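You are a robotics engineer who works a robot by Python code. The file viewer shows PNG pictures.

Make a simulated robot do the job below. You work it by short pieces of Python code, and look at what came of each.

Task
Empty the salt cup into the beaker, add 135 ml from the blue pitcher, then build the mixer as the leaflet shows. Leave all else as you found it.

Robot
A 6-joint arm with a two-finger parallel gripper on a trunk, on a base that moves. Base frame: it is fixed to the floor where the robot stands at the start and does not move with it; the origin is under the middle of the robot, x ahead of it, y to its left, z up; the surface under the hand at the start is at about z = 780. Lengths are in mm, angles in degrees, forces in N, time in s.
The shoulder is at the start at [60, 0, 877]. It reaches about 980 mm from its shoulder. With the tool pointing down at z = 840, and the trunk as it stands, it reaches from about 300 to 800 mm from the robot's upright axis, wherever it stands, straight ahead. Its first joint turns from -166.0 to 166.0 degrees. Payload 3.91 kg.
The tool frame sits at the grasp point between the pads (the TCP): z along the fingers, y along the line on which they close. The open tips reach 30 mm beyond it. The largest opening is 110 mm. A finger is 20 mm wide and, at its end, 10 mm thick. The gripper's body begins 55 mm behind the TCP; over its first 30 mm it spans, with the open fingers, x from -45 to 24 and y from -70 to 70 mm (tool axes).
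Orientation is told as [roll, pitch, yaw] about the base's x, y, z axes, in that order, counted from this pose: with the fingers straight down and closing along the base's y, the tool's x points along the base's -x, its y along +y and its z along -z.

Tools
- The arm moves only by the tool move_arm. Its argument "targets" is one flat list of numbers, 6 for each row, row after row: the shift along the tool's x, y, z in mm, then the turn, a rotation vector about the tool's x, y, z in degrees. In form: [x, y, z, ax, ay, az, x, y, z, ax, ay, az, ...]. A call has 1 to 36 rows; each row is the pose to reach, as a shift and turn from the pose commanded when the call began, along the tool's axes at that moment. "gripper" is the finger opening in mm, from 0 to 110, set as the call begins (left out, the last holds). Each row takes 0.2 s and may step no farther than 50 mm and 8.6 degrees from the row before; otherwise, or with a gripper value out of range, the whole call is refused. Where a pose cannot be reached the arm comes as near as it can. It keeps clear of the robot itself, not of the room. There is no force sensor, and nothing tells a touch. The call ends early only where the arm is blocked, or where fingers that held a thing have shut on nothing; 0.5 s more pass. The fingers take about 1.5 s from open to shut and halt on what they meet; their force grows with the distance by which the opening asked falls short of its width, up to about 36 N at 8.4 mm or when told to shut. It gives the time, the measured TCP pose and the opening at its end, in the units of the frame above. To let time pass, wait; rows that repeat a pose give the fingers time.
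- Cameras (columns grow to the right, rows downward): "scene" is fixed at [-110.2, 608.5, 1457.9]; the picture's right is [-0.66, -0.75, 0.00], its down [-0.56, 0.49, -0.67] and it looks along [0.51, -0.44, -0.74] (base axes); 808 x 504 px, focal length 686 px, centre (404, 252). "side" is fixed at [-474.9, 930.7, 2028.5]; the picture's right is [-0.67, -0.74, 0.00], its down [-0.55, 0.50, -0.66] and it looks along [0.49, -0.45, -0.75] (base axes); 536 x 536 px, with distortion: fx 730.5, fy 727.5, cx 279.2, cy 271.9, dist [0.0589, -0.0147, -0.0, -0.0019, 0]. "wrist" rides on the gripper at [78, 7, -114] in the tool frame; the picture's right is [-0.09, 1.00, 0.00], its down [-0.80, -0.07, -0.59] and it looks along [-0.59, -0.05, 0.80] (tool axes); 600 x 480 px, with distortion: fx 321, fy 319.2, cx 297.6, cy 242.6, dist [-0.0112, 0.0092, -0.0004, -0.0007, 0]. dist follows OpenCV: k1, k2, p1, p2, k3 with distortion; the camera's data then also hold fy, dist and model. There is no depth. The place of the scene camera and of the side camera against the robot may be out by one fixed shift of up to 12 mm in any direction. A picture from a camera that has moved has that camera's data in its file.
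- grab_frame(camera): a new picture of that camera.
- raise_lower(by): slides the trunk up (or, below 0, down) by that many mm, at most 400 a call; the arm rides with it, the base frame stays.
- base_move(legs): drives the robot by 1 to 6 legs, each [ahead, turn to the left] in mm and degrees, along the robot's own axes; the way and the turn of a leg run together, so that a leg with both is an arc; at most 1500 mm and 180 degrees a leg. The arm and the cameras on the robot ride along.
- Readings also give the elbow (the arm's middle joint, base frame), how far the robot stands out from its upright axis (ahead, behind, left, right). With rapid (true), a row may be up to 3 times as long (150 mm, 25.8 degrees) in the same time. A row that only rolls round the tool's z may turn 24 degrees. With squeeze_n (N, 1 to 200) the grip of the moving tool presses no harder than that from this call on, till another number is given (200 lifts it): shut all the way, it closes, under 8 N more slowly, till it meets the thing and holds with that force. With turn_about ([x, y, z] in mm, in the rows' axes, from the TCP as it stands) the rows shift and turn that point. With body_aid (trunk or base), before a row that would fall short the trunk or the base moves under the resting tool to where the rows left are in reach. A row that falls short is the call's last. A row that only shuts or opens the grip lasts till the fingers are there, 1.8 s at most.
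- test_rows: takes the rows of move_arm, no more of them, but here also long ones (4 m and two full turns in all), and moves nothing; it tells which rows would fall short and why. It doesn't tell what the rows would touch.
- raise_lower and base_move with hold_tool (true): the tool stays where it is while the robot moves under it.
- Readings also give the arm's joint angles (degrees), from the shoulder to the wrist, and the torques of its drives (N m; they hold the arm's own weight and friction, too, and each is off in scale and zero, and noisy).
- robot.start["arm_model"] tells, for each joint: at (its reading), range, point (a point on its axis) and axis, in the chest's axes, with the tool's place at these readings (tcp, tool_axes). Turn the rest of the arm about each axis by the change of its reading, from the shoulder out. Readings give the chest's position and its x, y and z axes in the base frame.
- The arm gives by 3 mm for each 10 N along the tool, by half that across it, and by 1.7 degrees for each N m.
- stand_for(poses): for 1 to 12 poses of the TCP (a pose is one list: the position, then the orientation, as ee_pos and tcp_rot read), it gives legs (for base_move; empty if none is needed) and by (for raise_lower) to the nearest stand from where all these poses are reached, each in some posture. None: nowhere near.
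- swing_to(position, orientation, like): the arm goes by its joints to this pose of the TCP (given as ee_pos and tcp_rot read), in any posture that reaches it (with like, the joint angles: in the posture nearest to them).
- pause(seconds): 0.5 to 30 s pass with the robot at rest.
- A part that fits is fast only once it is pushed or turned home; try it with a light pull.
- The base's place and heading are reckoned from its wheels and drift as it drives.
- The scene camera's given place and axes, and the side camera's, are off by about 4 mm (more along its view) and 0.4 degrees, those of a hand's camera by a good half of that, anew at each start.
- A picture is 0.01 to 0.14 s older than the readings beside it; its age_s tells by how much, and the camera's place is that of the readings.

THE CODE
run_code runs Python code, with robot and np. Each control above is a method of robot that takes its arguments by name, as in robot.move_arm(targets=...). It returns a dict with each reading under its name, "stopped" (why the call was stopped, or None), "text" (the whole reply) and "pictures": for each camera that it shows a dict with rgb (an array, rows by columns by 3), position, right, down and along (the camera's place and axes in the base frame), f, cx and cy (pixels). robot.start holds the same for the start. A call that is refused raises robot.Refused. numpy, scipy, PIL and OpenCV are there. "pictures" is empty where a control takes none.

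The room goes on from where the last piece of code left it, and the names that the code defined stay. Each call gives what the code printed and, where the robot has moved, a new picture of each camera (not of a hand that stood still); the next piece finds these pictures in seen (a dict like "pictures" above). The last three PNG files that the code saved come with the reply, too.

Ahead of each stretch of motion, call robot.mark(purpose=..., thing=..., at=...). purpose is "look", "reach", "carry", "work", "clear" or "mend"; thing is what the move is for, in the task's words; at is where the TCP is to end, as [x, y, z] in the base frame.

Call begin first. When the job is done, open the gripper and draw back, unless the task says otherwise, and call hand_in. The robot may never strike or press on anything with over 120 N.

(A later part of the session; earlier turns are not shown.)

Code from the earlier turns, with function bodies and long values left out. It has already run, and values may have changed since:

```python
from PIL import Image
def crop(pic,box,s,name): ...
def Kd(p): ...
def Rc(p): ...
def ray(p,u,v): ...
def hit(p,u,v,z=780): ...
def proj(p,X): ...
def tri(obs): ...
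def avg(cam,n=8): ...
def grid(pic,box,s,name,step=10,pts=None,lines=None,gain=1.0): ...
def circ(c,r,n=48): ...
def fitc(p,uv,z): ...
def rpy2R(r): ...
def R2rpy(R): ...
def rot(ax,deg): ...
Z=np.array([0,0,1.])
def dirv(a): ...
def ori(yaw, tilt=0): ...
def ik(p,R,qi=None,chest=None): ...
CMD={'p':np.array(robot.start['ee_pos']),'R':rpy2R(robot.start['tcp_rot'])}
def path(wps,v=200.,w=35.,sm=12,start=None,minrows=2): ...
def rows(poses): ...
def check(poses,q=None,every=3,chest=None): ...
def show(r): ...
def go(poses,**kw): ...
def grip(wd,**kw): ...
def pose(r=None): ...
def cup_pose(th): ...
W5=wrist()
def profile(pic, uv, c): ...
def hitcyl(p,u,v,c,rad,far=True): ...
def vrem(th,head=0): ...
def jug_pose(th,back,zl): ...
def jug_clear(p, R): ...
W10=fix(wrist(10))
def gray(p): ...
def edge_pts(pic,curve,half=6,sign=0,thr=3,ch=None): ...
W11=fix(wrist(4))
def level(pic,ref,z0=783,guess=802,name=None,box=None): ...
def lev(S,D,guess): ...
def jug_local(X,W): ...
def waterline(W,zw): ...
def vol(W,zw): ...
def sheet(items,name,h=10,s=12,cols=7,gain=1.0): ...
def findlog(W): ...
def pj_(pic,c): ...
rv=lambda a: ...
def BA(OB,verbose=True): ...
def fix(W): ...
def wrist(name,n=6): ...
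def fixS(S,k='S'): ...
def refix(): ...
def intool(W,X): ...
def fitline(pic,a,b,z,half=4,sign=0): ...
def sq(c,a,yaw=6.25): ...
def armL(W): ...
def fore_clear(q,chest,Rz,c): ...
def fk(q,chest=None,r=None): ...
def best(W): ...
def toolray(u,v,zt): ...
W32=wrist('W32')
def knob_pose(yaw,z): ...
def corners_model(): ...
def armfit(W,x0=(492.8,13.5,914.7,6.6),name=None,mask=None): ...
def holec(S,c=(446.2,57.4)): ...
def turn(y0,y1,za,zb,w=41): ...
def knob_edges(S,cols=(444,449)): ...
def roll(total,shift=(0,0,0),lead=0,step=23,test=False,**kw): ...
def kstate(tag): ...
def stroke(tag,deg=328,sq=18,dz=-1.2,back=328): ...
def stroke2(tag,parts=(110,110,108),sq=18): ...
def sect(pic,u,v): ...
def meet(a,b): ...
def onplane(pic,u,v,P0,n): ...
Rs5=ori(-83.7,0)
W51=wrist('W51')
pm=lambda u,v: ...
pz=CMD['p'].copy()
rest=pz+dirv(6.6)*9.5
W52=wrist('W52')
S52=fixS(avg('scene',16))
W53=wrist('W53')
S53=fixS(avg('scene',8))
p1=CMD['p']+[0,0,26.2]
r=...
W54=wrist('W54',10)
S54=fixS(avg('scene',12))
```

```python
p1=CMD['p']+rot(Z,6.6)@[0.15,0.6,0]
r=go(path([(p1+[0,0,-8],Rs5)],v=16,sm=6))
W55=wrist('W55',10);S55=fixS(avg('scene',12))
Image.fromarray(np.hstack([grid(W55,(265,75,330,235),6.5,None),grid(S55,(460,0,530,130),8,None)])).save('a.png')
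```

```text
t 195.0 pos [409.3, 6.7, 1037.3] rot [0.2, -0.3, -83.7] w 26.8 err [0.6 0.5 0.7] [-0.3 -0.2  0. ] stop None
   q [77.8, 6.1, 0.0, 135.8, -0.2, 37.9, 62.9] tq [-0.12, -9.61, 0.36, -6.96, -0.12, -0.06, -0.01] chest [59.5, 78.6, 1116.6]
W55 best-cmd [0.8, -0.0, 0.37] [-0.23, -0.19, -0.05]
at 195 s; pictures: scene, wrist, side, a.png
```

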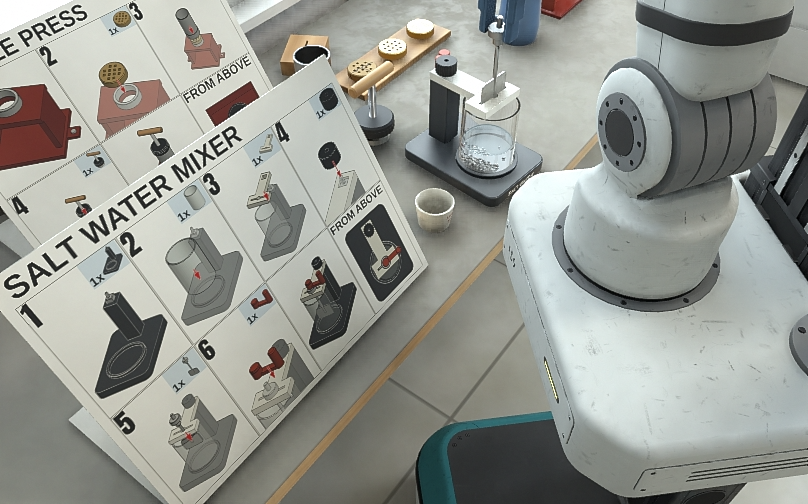

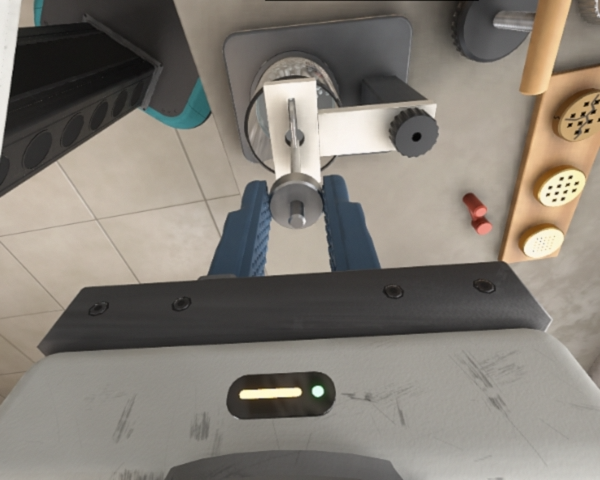

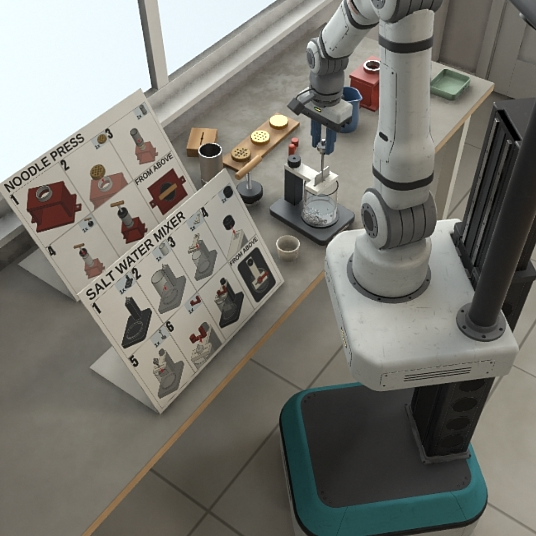

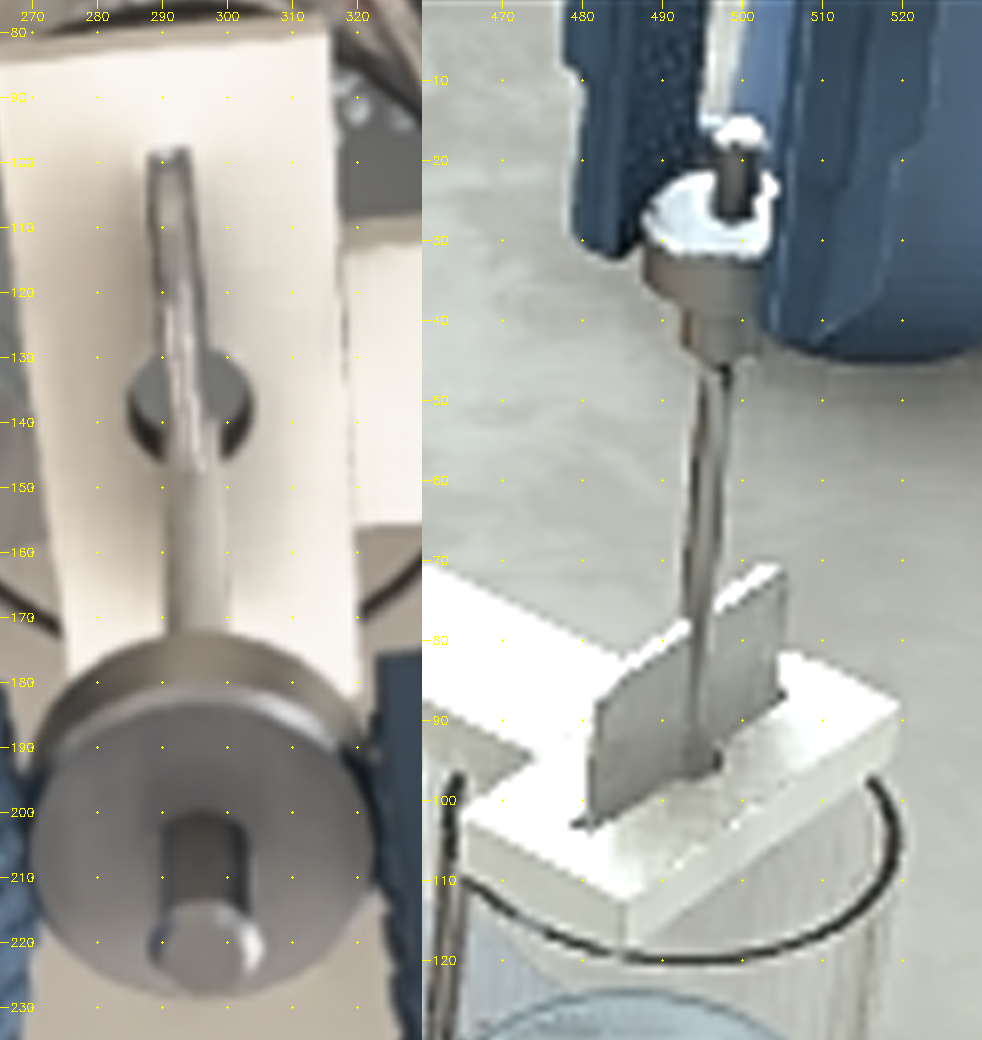

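```python
a1=toolray(296.3,205.3,20.7);a2=toolray(293.9,147,95);a3=toolray(291.2,100.5,127)
print(a1,a2,a3)
lean=np.degrees((a2[1]-a1[1])/(a2[2]-a1[2]));print('lean',lean)
Rv=rot(dirv(96.5),lean+0.2)@Rs5;print(Rv@(a2*[0,1,1]-a1*[0,1,1]))
blT=np.array([0,a1[1]+(a2[1]-a1[1])*107/74,128.]);pb=CMD['p']+Rs5@blT;p1=pb-Rv@blT
r=go(path([(p1+[0,0,-35],Rv),(p1+[0,0,-76.5],Rv)],v=45,sm=8))
W56=wrist('W56');S56=fixS(avg('scene',16))
x,rel=armfit(W56,(492.3,13.6,914.5,6.8),mask=pm);p,R=W56['best'];print('bearing in tool',R.T@(x[:3]+rot(Z,x[3])@[-84.6,0.65,0]-p))
Image.fromarray(np.hstack([grid(W56,(235,90,355,240),6,None),grid(S56,(450,60,530,160),9,None)])).save('a.png')
```

```text
[-0.5  0.3 20.7] [ 2.1 -1.4 95. ] [ 24.6  -1.6 127. ]
lean -1.3367093805880979
[ -0.3  -0.  -74.3]
t 197.5 pos [407.4, 5.1, 960.2] rot [1.2, 0.1, -83.7] w 26.8 err [ 1.2 -0.8  0. ] [ 0.1 -0.1 -0. ] stop None
   q [78.6, 16.6, 0.0, 139.7, 1.8, 22.8, 60.2] tq [-0.12, -12.01, 0.47, -5.04, 0.0, 0.05, 0.01] chest [59.7, 78.5, 1116.6]
W56 best-cmd [0.85, -0.82, -0.13] [0.14, -0.01, -0.0]
arm [491.91  13.8  914.6    6.72] hole in tool [-0.77 84.36 47.15] med 0.09 44
bearing in tool [-0.7 -0.2 45.4]
at 198 s; pictures: scene, wrist, side, a.png
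```

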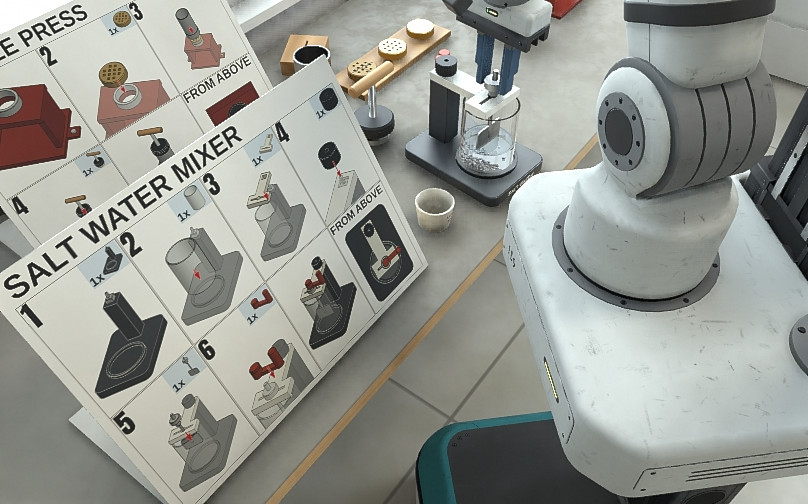

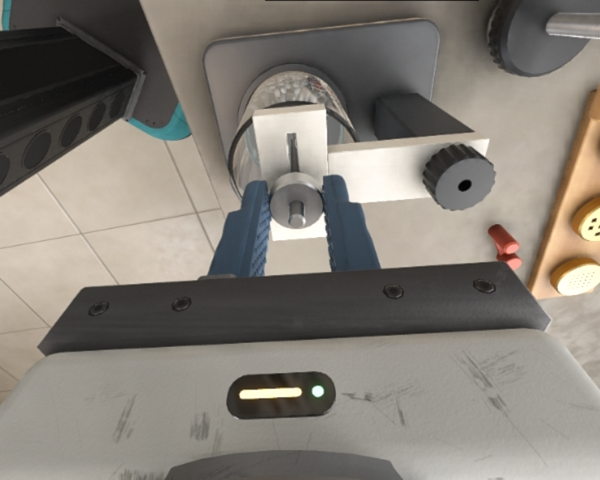

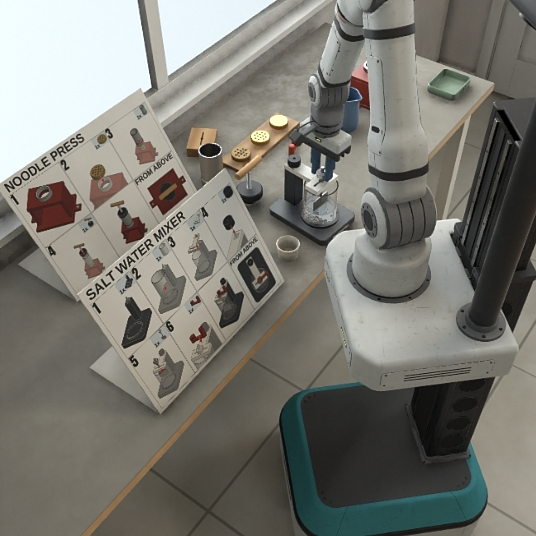

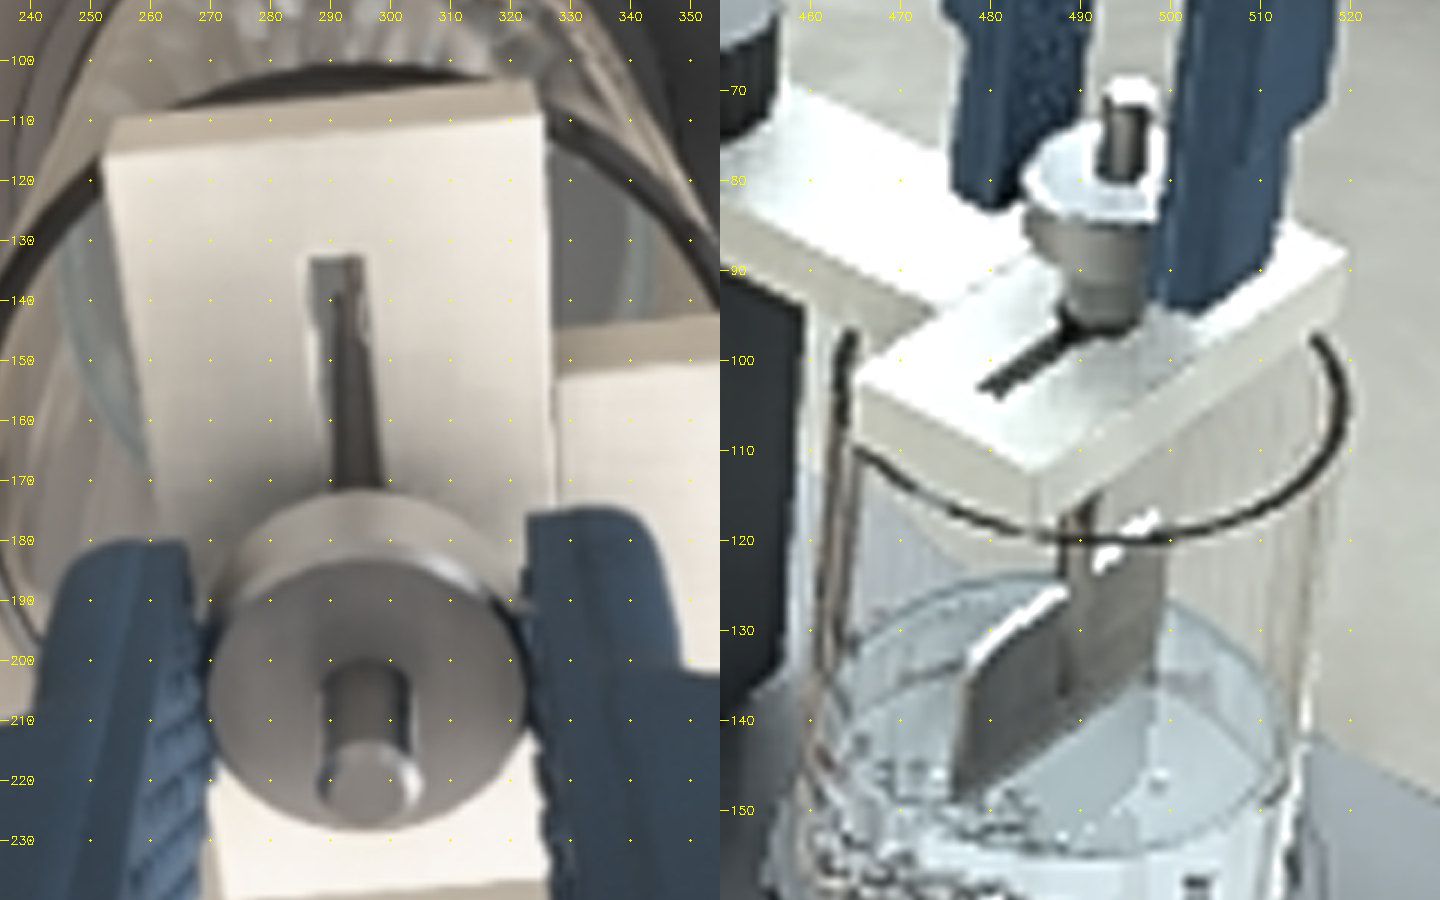

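```python
p1=CMD['p'].copy()
robot.mark(purpose='work',thing='mixer paddle',at=list(p1+[0,0,-15]))
r=go(path([(p1+[0,0,-7.5],Rv)],v=18,sm=5))
if r['ee_pos'][2]-CMD['p'][2]<2.5:
    r=go(path([(p1+[0,0,-19],Rv)],v=18,sm=5))
W57=wrist('W57');S57=fixS(avg('scene',16))
x,rel=armfit(W57,(492.3,13.6,914.5,6.8),mask=pm);p,R=W57['best'];print('bearing in tool',R.T@(x[:3]+rot(Z,x[3])@[-84.6,0.65,0]-p))
Image.fromarray(np.hstack([grid(W57,(235,90,355,240),6,None),grid(S57,(450,65,540,185),7.5,None)])).save('a.png')
```

```text
t 198.7 pos [406.8, 6.1, 953.0] rot [1.2, 0.1, -83.7] w 26.8 err [0.6 0.2 0.3] [ 0.1 -0.1 -0. ] stop None
   q [78.5, 17.6, 0.0, 139.9, 1.8, 21.5, 60.2] tq [-0.3, -12.17, 0.5, -4.6, 0.01, -0.12, 0.03] chest [59.7, 78.6, 1116.6]
t 199.8 pos [407.6, 6.9, 946.3] rot [1.2, 0.0, -83.7] w 26.8 err [1.4 1.  5.1] [ 0.  -0.1 -0. ] stop None
   q [78.4, 18.9, 0.0, 140.0, 1.9, 20.0, 60.3] tq [1.04, -8.15, 0.15, -1.88, -0.16, 0.5, -0.04] chest [59.4, 78.8, 1116.9]
W57 best-cmd [1.38, 0.06, 5.09] [0.03, -0.11, -0.02]
arm [492.36  12.76 913.91   6.5 ] hole in tool [-2.55 84.3  34.17] med 0.06 42
bearing in tool [-2.2 -0.3 32.3]
at 200 s; pictures: scene, wrist, side, a.png
```

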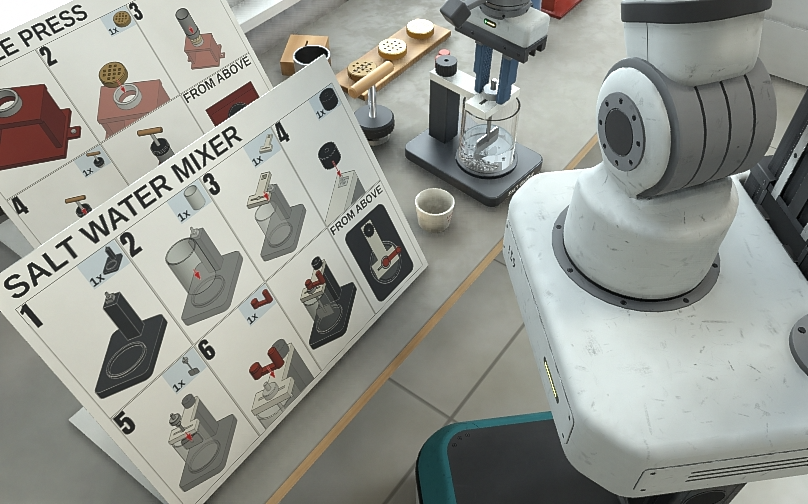

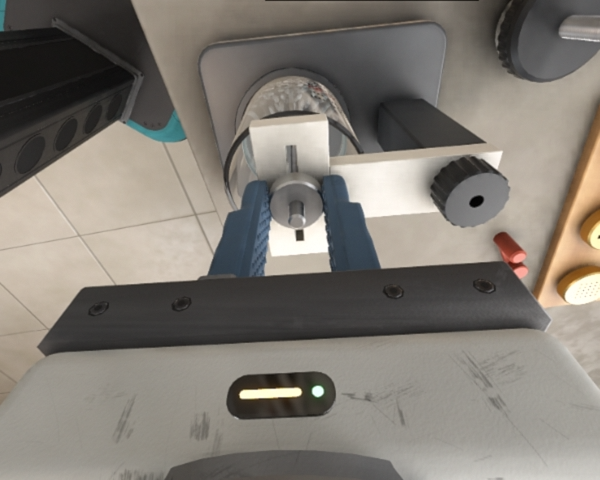

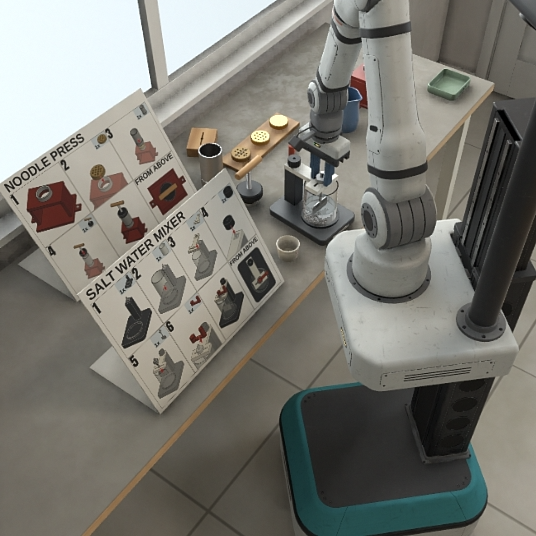

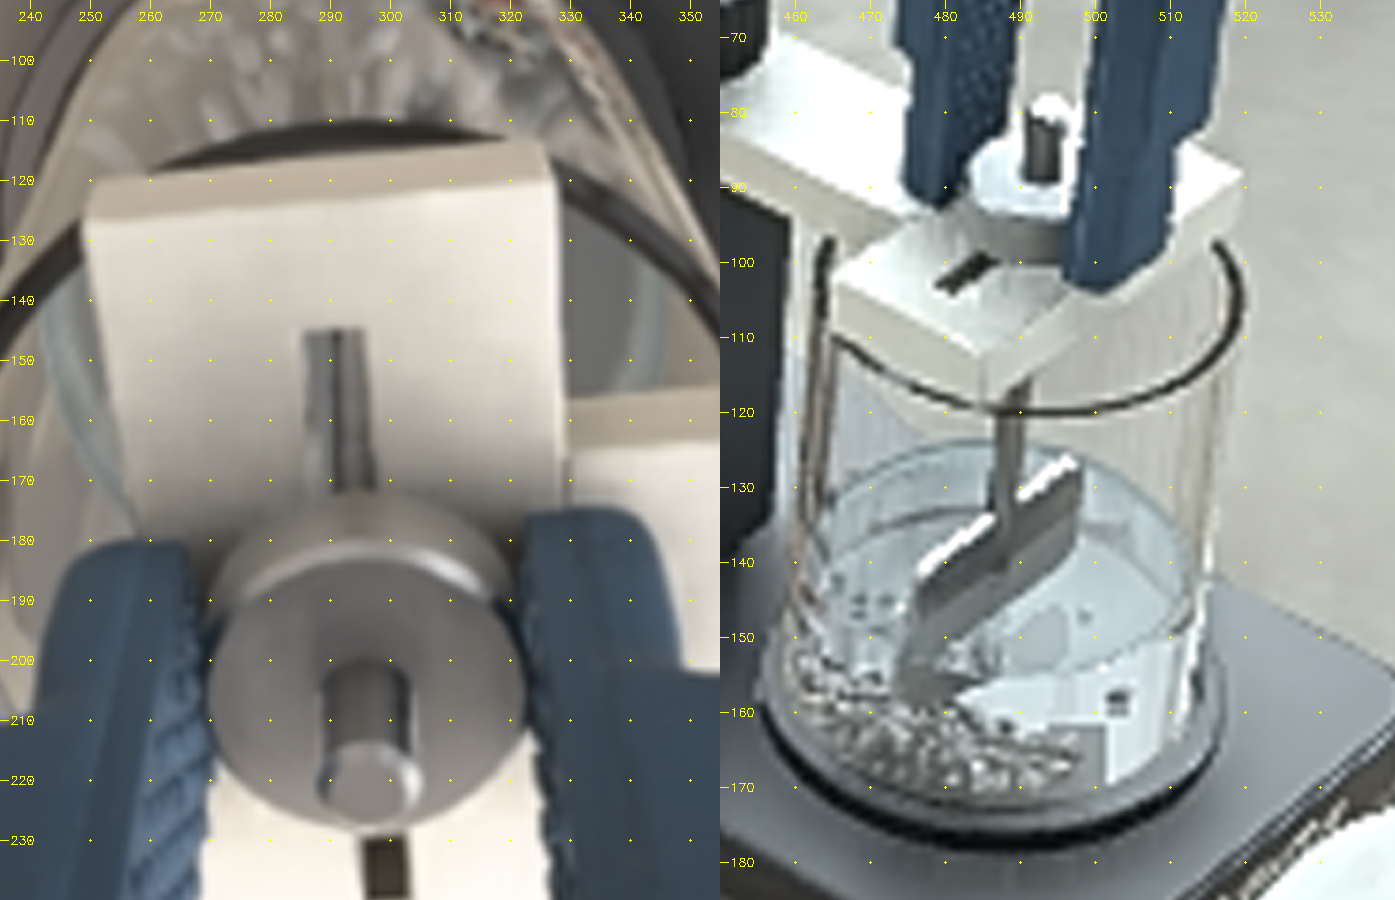

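```python
for zt in(30.5,31.5,32.5): print(zt,[toolray(u,v,zt)[0].round(1) for u,v in[(290.5,144.7),(295,171.7),(300,241),(289,123)]])
p2=CMD['p'].copy()
r=go(path([(p2+[0,0,-3],Rv),(p2+[0.3,0.3,7.2],Rv)],v=18,sm=4))
W58=wrist('W58');S58=fixS(avg('scene',16))
Image.fromarray(np.hstack([grid(S,(465,70,525,120),14,None) for S in(S57,S58)])).save('a.png')
Image.fromarray(np.hstack([grid(S,(245,110,345,265),6,None) for S in(W57,W58)])).save('b.png')
```

```text
30.5 [np.float64(26.6), np.float64(12.9), np.float64(-29.7), np.float64(36.6)]
31.5 [np.float64(26.3), np.float64(12.5), np.float64(-30.4), np.float64(36.3)]
32.5 [np.float64(25.9), np.float64(12.0), np.float64(-31.1), np.float64(36.0)]
t 201.4 pos [408.8, 5.5, 950.3] rot [1.2, 0.1, -83.6] w 26.8 err [ 2.3 -0.7  1.9] [ 0.1 -0.1  0.1] stop None
   q [78.6, 18.2, 0.0, 140.0, 1.9, 20.8, 60.1] tq [-0.3, -12.43, 0.26, -4.41, -0.05, 0.05, 0.0] chest [59.6, 78.5, 1116.6]
W58 best-cmd [0.96, -0.93, 1.28] [0.11, -0.06, 0.04]
at 201 s; pictures: scene, wrist, side, a.png, b.png
```

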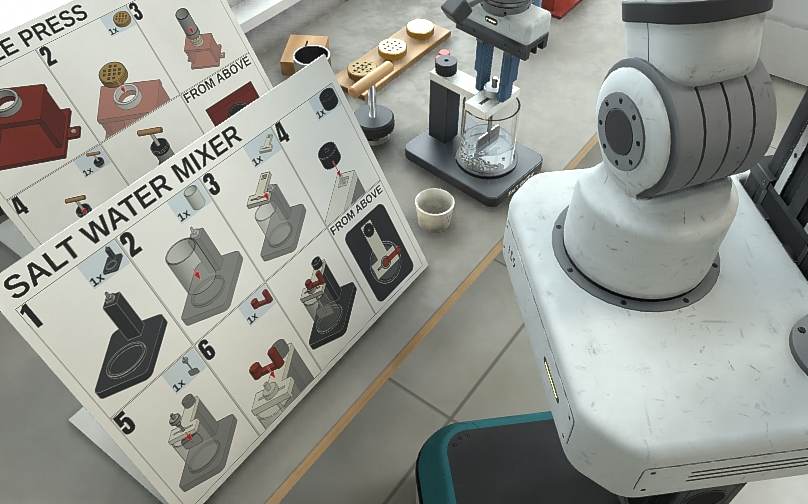

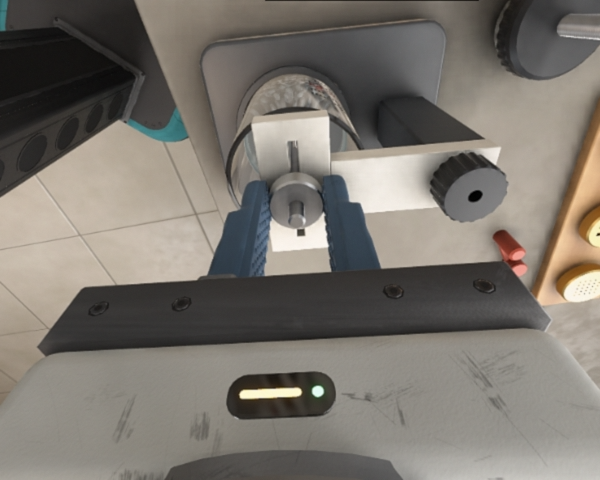

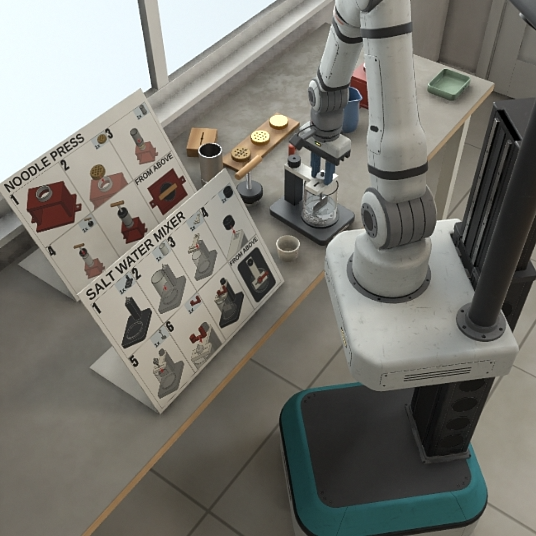

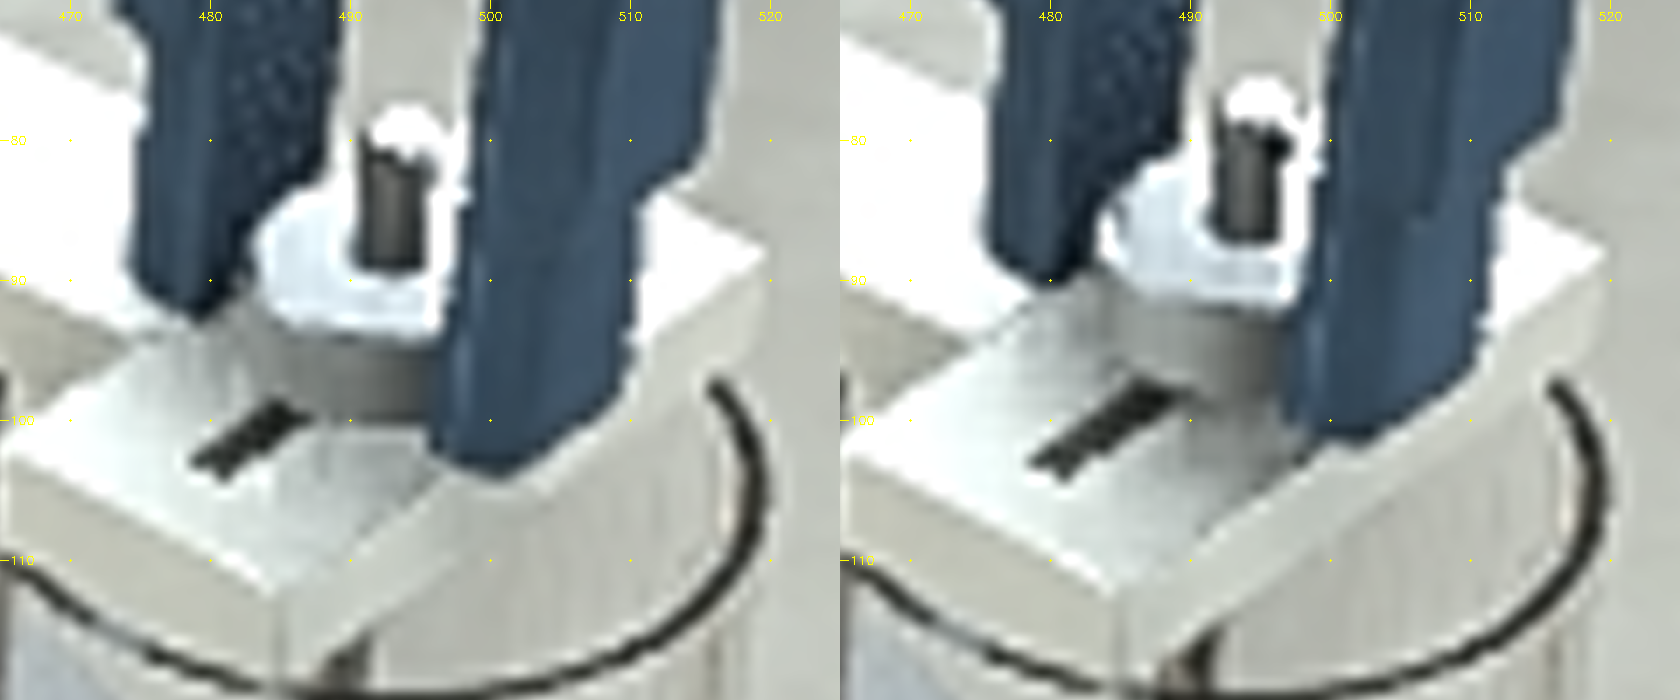

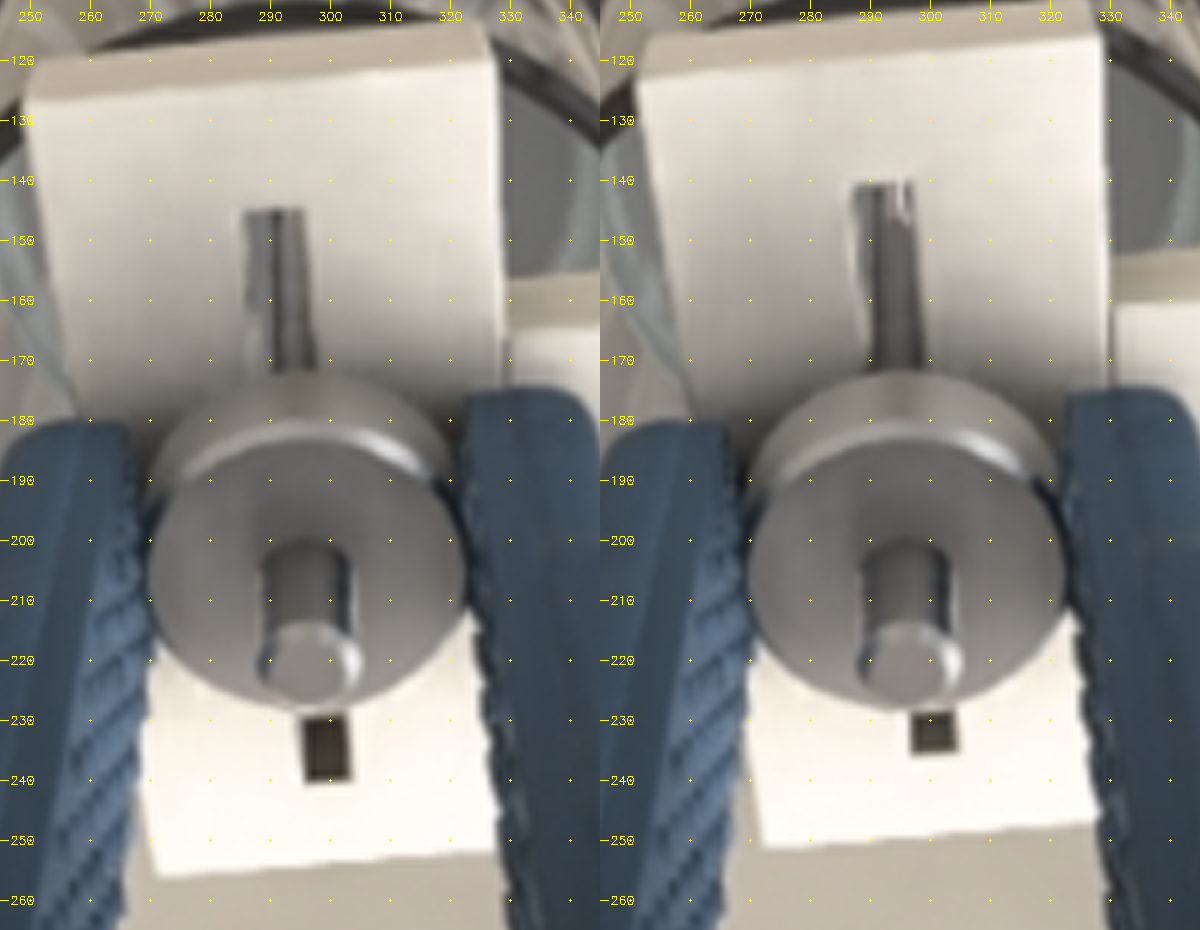

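```python
r=go(path([(p2+[0.5,0,3.6],Rv)],v=14,sm=4))
robot.mark(purpose='clear',thing='mixer paddle',at=list(CMD['p']+[0,0,50]))
r=grip(46)
W59=wrist('W59');S59=fixS(avg('scene',16))
Image.fromarray(np.hstack([grid(S,(465,70,525,120),14,None) for S in(S57,S59)])).save('a.png')
a=grid(W10,(440,135,560,215),7,None);b=grid(W11,(445,45,565,125),7,None);c=grid(W5,(0,95,120,185),7,None);d=grid(W32,(35,85,155,175),7,None)
Image.fromarray(np.vstack([np.hstack([a,b]),np.hstack([c,d])])).save('b.png')
```

```text
t 202.5 pos [406.1, 5.3, 945.1] rot [1.1, 0.1, -83.6] w 26.8 err [-0.6 -0.6  0.3] [0.1 0.  0.1] stop None
   q [78.5, 18.8, 0.0, 140.0, 1.8, 20.2, 60.3] tq [0.01, -12.51, 0.35, -4.26, 0.0, -0.02, -0.04] chest [59.6, 78.6, 1116.7]
t 203.2 pos [406.1, 5.3, 945.0] rot [1.1, 0.1, -83.6] w 45.8 err [-0.6 -0.6  0.2] [0.1 0.  0.1] stop None
   q [78.5, 18.8, 0.0, 140.0, 1.8, 20.2, 60.3] tq [-0.28, -11.86, 0.19, -4.21, 0.04, -0.05, -0.02] chest [59.6, 78.6, 1116.6]
W59 best-cmd [-0.11, -0.79, 1.18] [0.08, 0.0, 0.03]
at 203 s; pictures: scene, wrist, side, a.png, b.png
```

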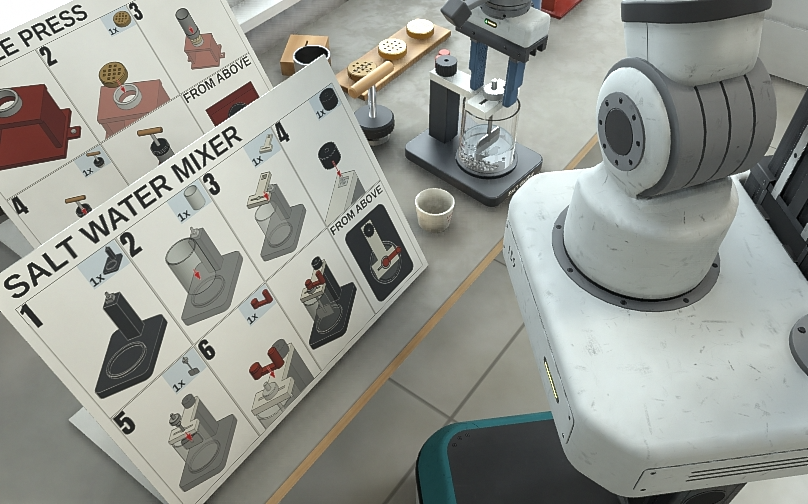

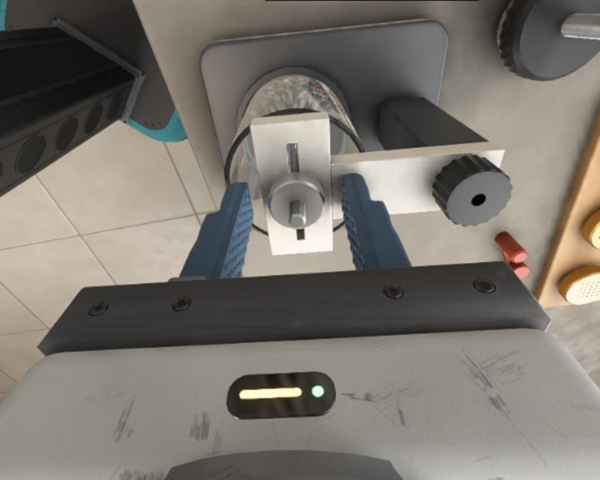

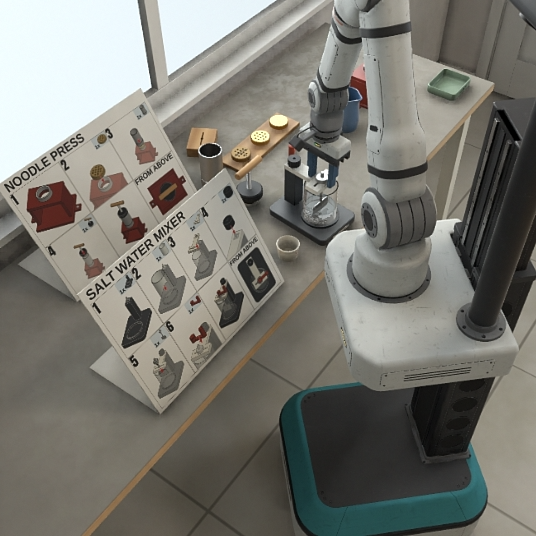

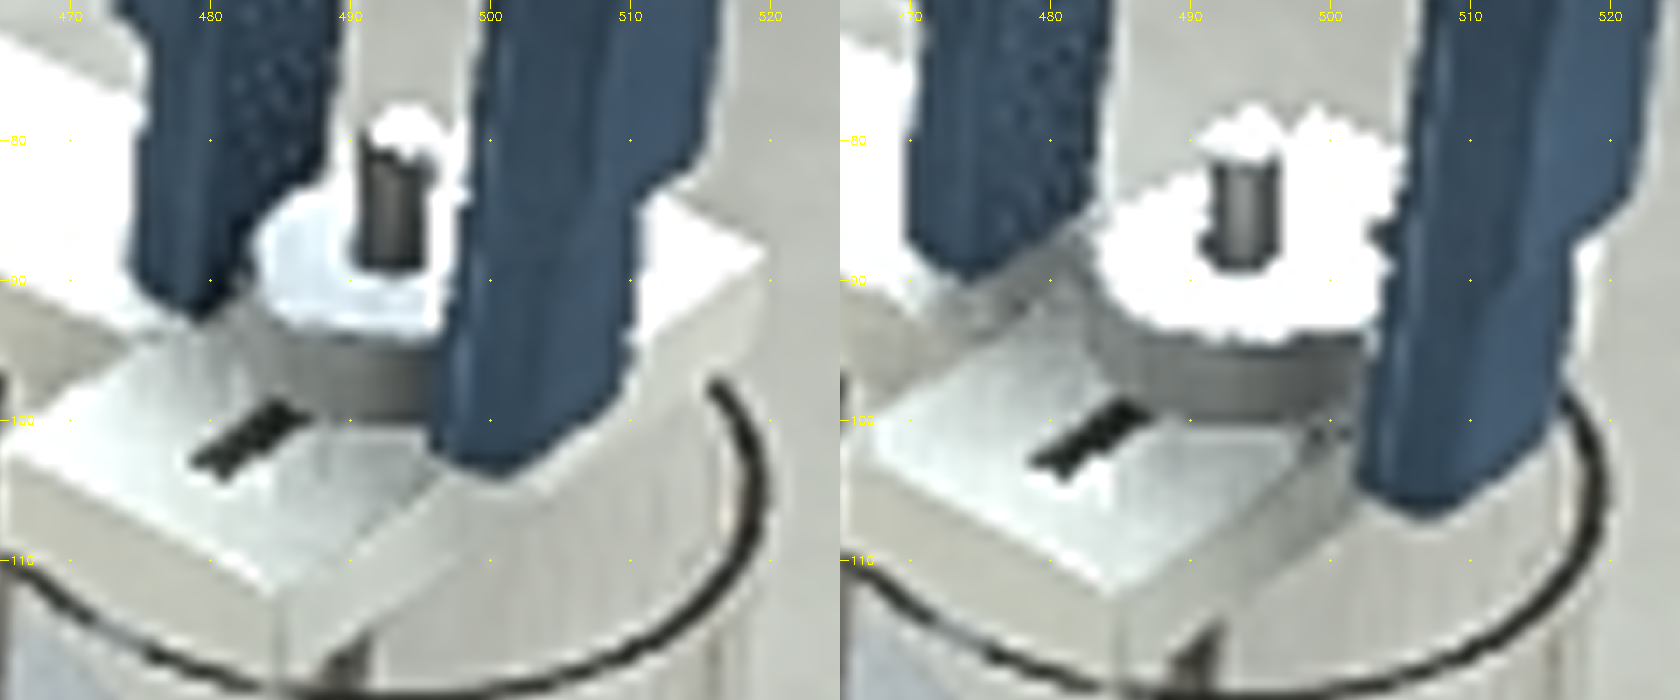

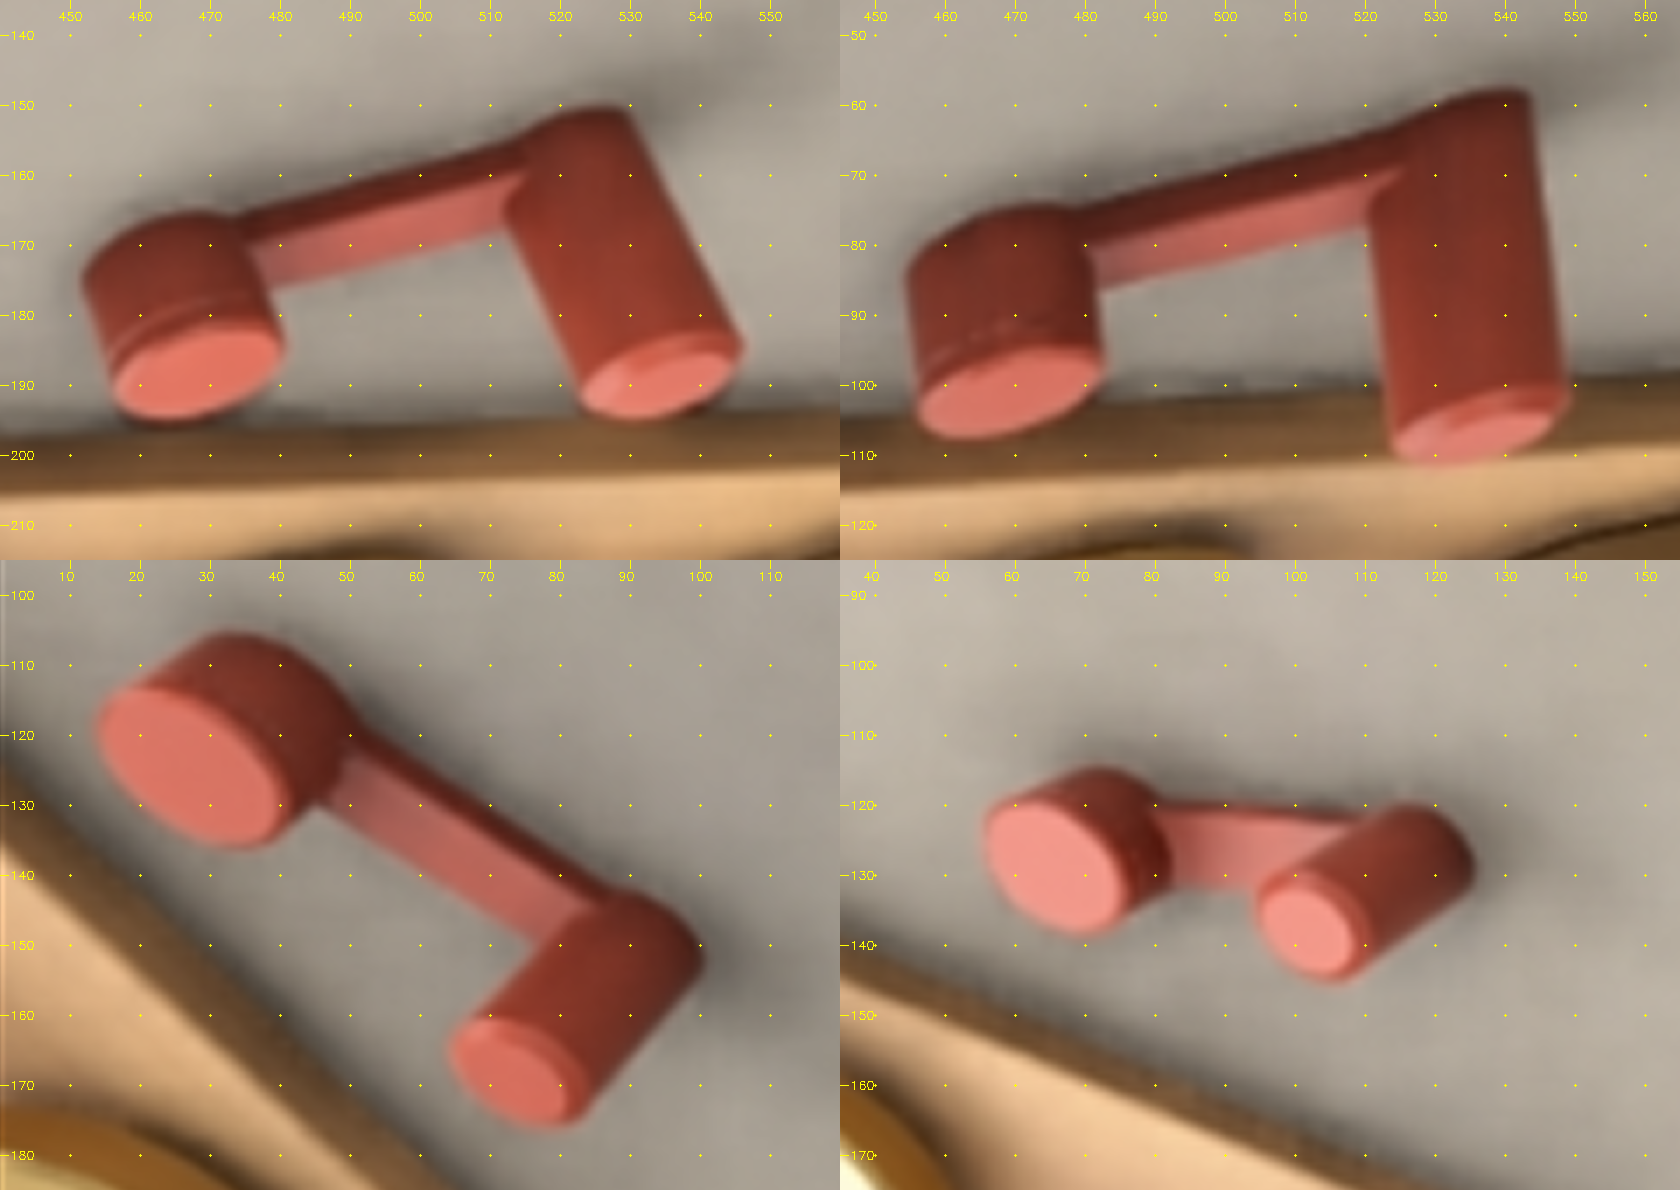

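```python
hub=hit(W32,65.3,128.8,797.7);print(hub,hit(W32,101.7,138.1,814.5))
Rc_=ori(-54.7,0);Gh=np.array([hub[0]-0.3,hub[1],814.0])
p0=CMD['p'].copy()
pa=path([(p0+[0,0,45],Rs5),([500,-70,990],ori(-72,0)),(Gh+[-15,8,110],Rc_),(Gh+[0,0,42],Rc_,0.7)],v=200,sm=13)
robot.mark(purpose='reach',thing='mixer crank',at=list(Gh))
r=go(pa,gripper=38)
W60=wrist('W60');S60=fixS(avg('scene',20))
grid(W60,(240,60,360,220),6,'a.png',lines=[circ(hub,9)]);grid(S60,(420,45,540,190),7,'b.png')
```

```text
[ 667.9 -153.7  797.7] [ 641.9 -117.1  814.5]
t 206.5 pos [668.9, -152.2, 858.6] rot [0.0, -0.2, -54.9] w 37.8 err [1.3 1.5 2.6] [-0.2 -0.1 -0.2] stop None
   q [82.8, 56.9, 0.0, 79.0, -0.1, 43.9, 28.9] tq [0.02, -24.7, 0.43, -6.58, -0.04, -0.1, -0.05] chest [59.7, 78.5, 1116.6]
W60 best-cmd [1.61, 0.43, 2.08] [-0.15, -0.13, -0.19]
at 206 s; pictures: scene, wrist, side, a.png, b.png
```

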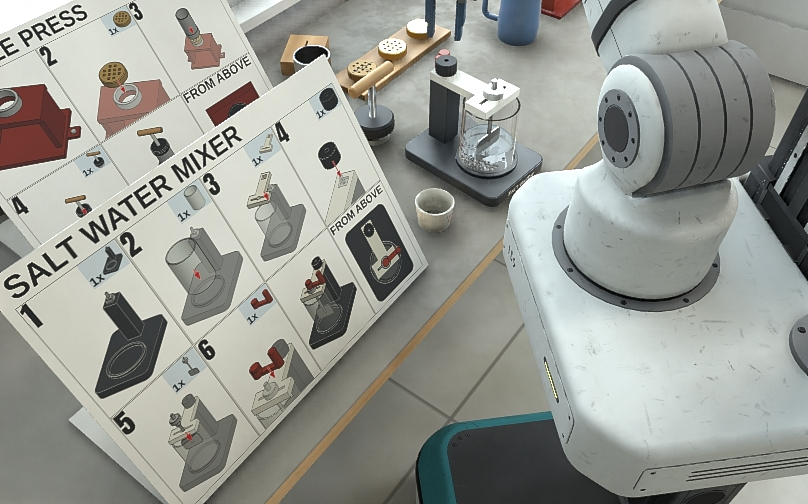

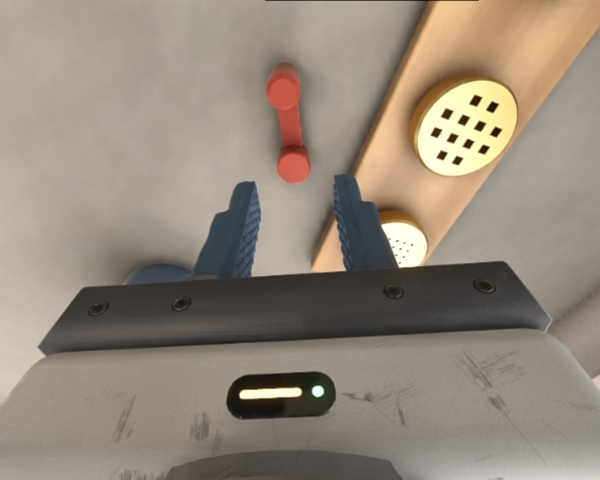

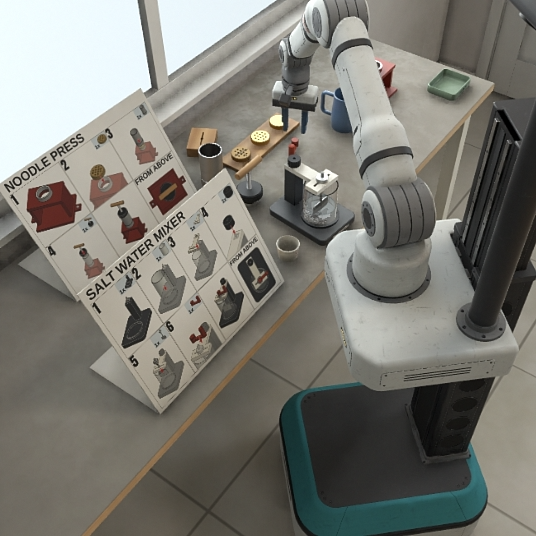

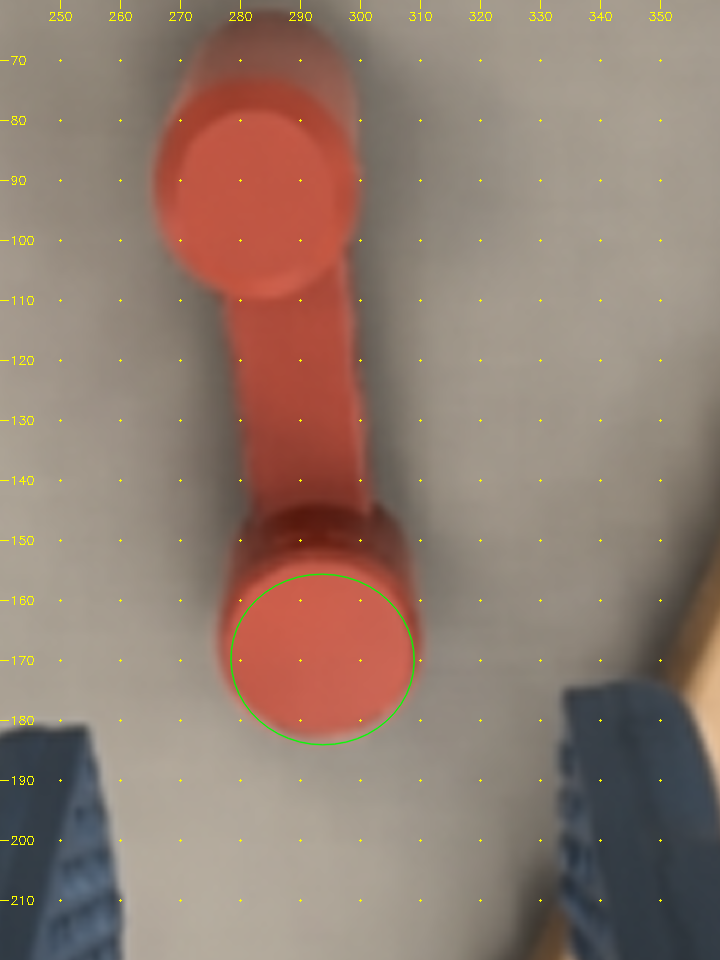

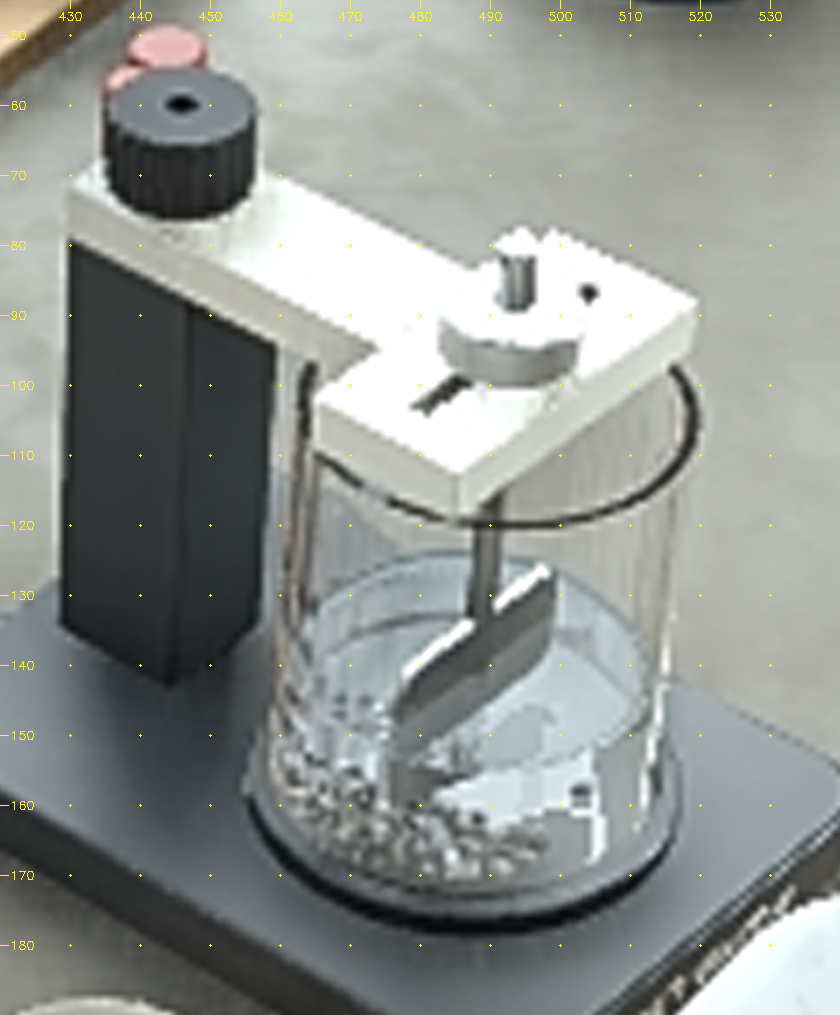

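```python
hub=hit(W60,293.3,168.3,797.7);d=hub-W60['best'][0];print(hub)
Gh=CMD['p']+[d[0],d[1],814.3-W60['best'][0][2]]
r=go(path([(Gh,Rc_)],v=70,sm=8))
W61=wrist('W61')
r=grip(0)
W62=wrist('W62');S62=fixS(avg('scene',12))
Image.fromarray(np.hstack([grid(W,(245,85,345,240),6,None,gain=1.3) for W in(W61,W62)])).save('a.png')
```

```text
[ 667.1 -152.7  797.7]
t 208.0 pos [666.3, -154.1, 815.8] rot [0.0, -0.2, -54.9] w 37.8 err [ 0.9 -0.9  3.6] [-0.2 -0.1 -0.2] stop None
   q [82.9, 61.1, 0.0, 78.3, -0.1, 40.3, 28.7] tq [0.35, -24.86, 0.39, -6.48, -0.04, -0.08, -0.01] chest [59.7, 78.5, 1116.6]
W61 best-cmd [0.62, -0.58, 2.64] [-0.17, -0.18, -0.14]
t 208.7 pos [666.3, -154.2, 815.7] rot [0.0, -0.2, -54.9] w 19.2 err [ 0.9 -1.   3.5] [-0.2 -0.1 -0.2] stop None
   q [82.9, 61.2, 0.0, 78.3, -0.1, 40.4, 28.7] tq [-0.13, -24.4, 0.61, -6.71, -0.02, 0.0, -0.01] chest [59.6, 78.5, 1116.6]
W62 best-cmd [0.32, -0.52, 2.21] [-0.13, -0.09, -0.14]
at 209 s; pictures: scene, wrist, side, a.png
```

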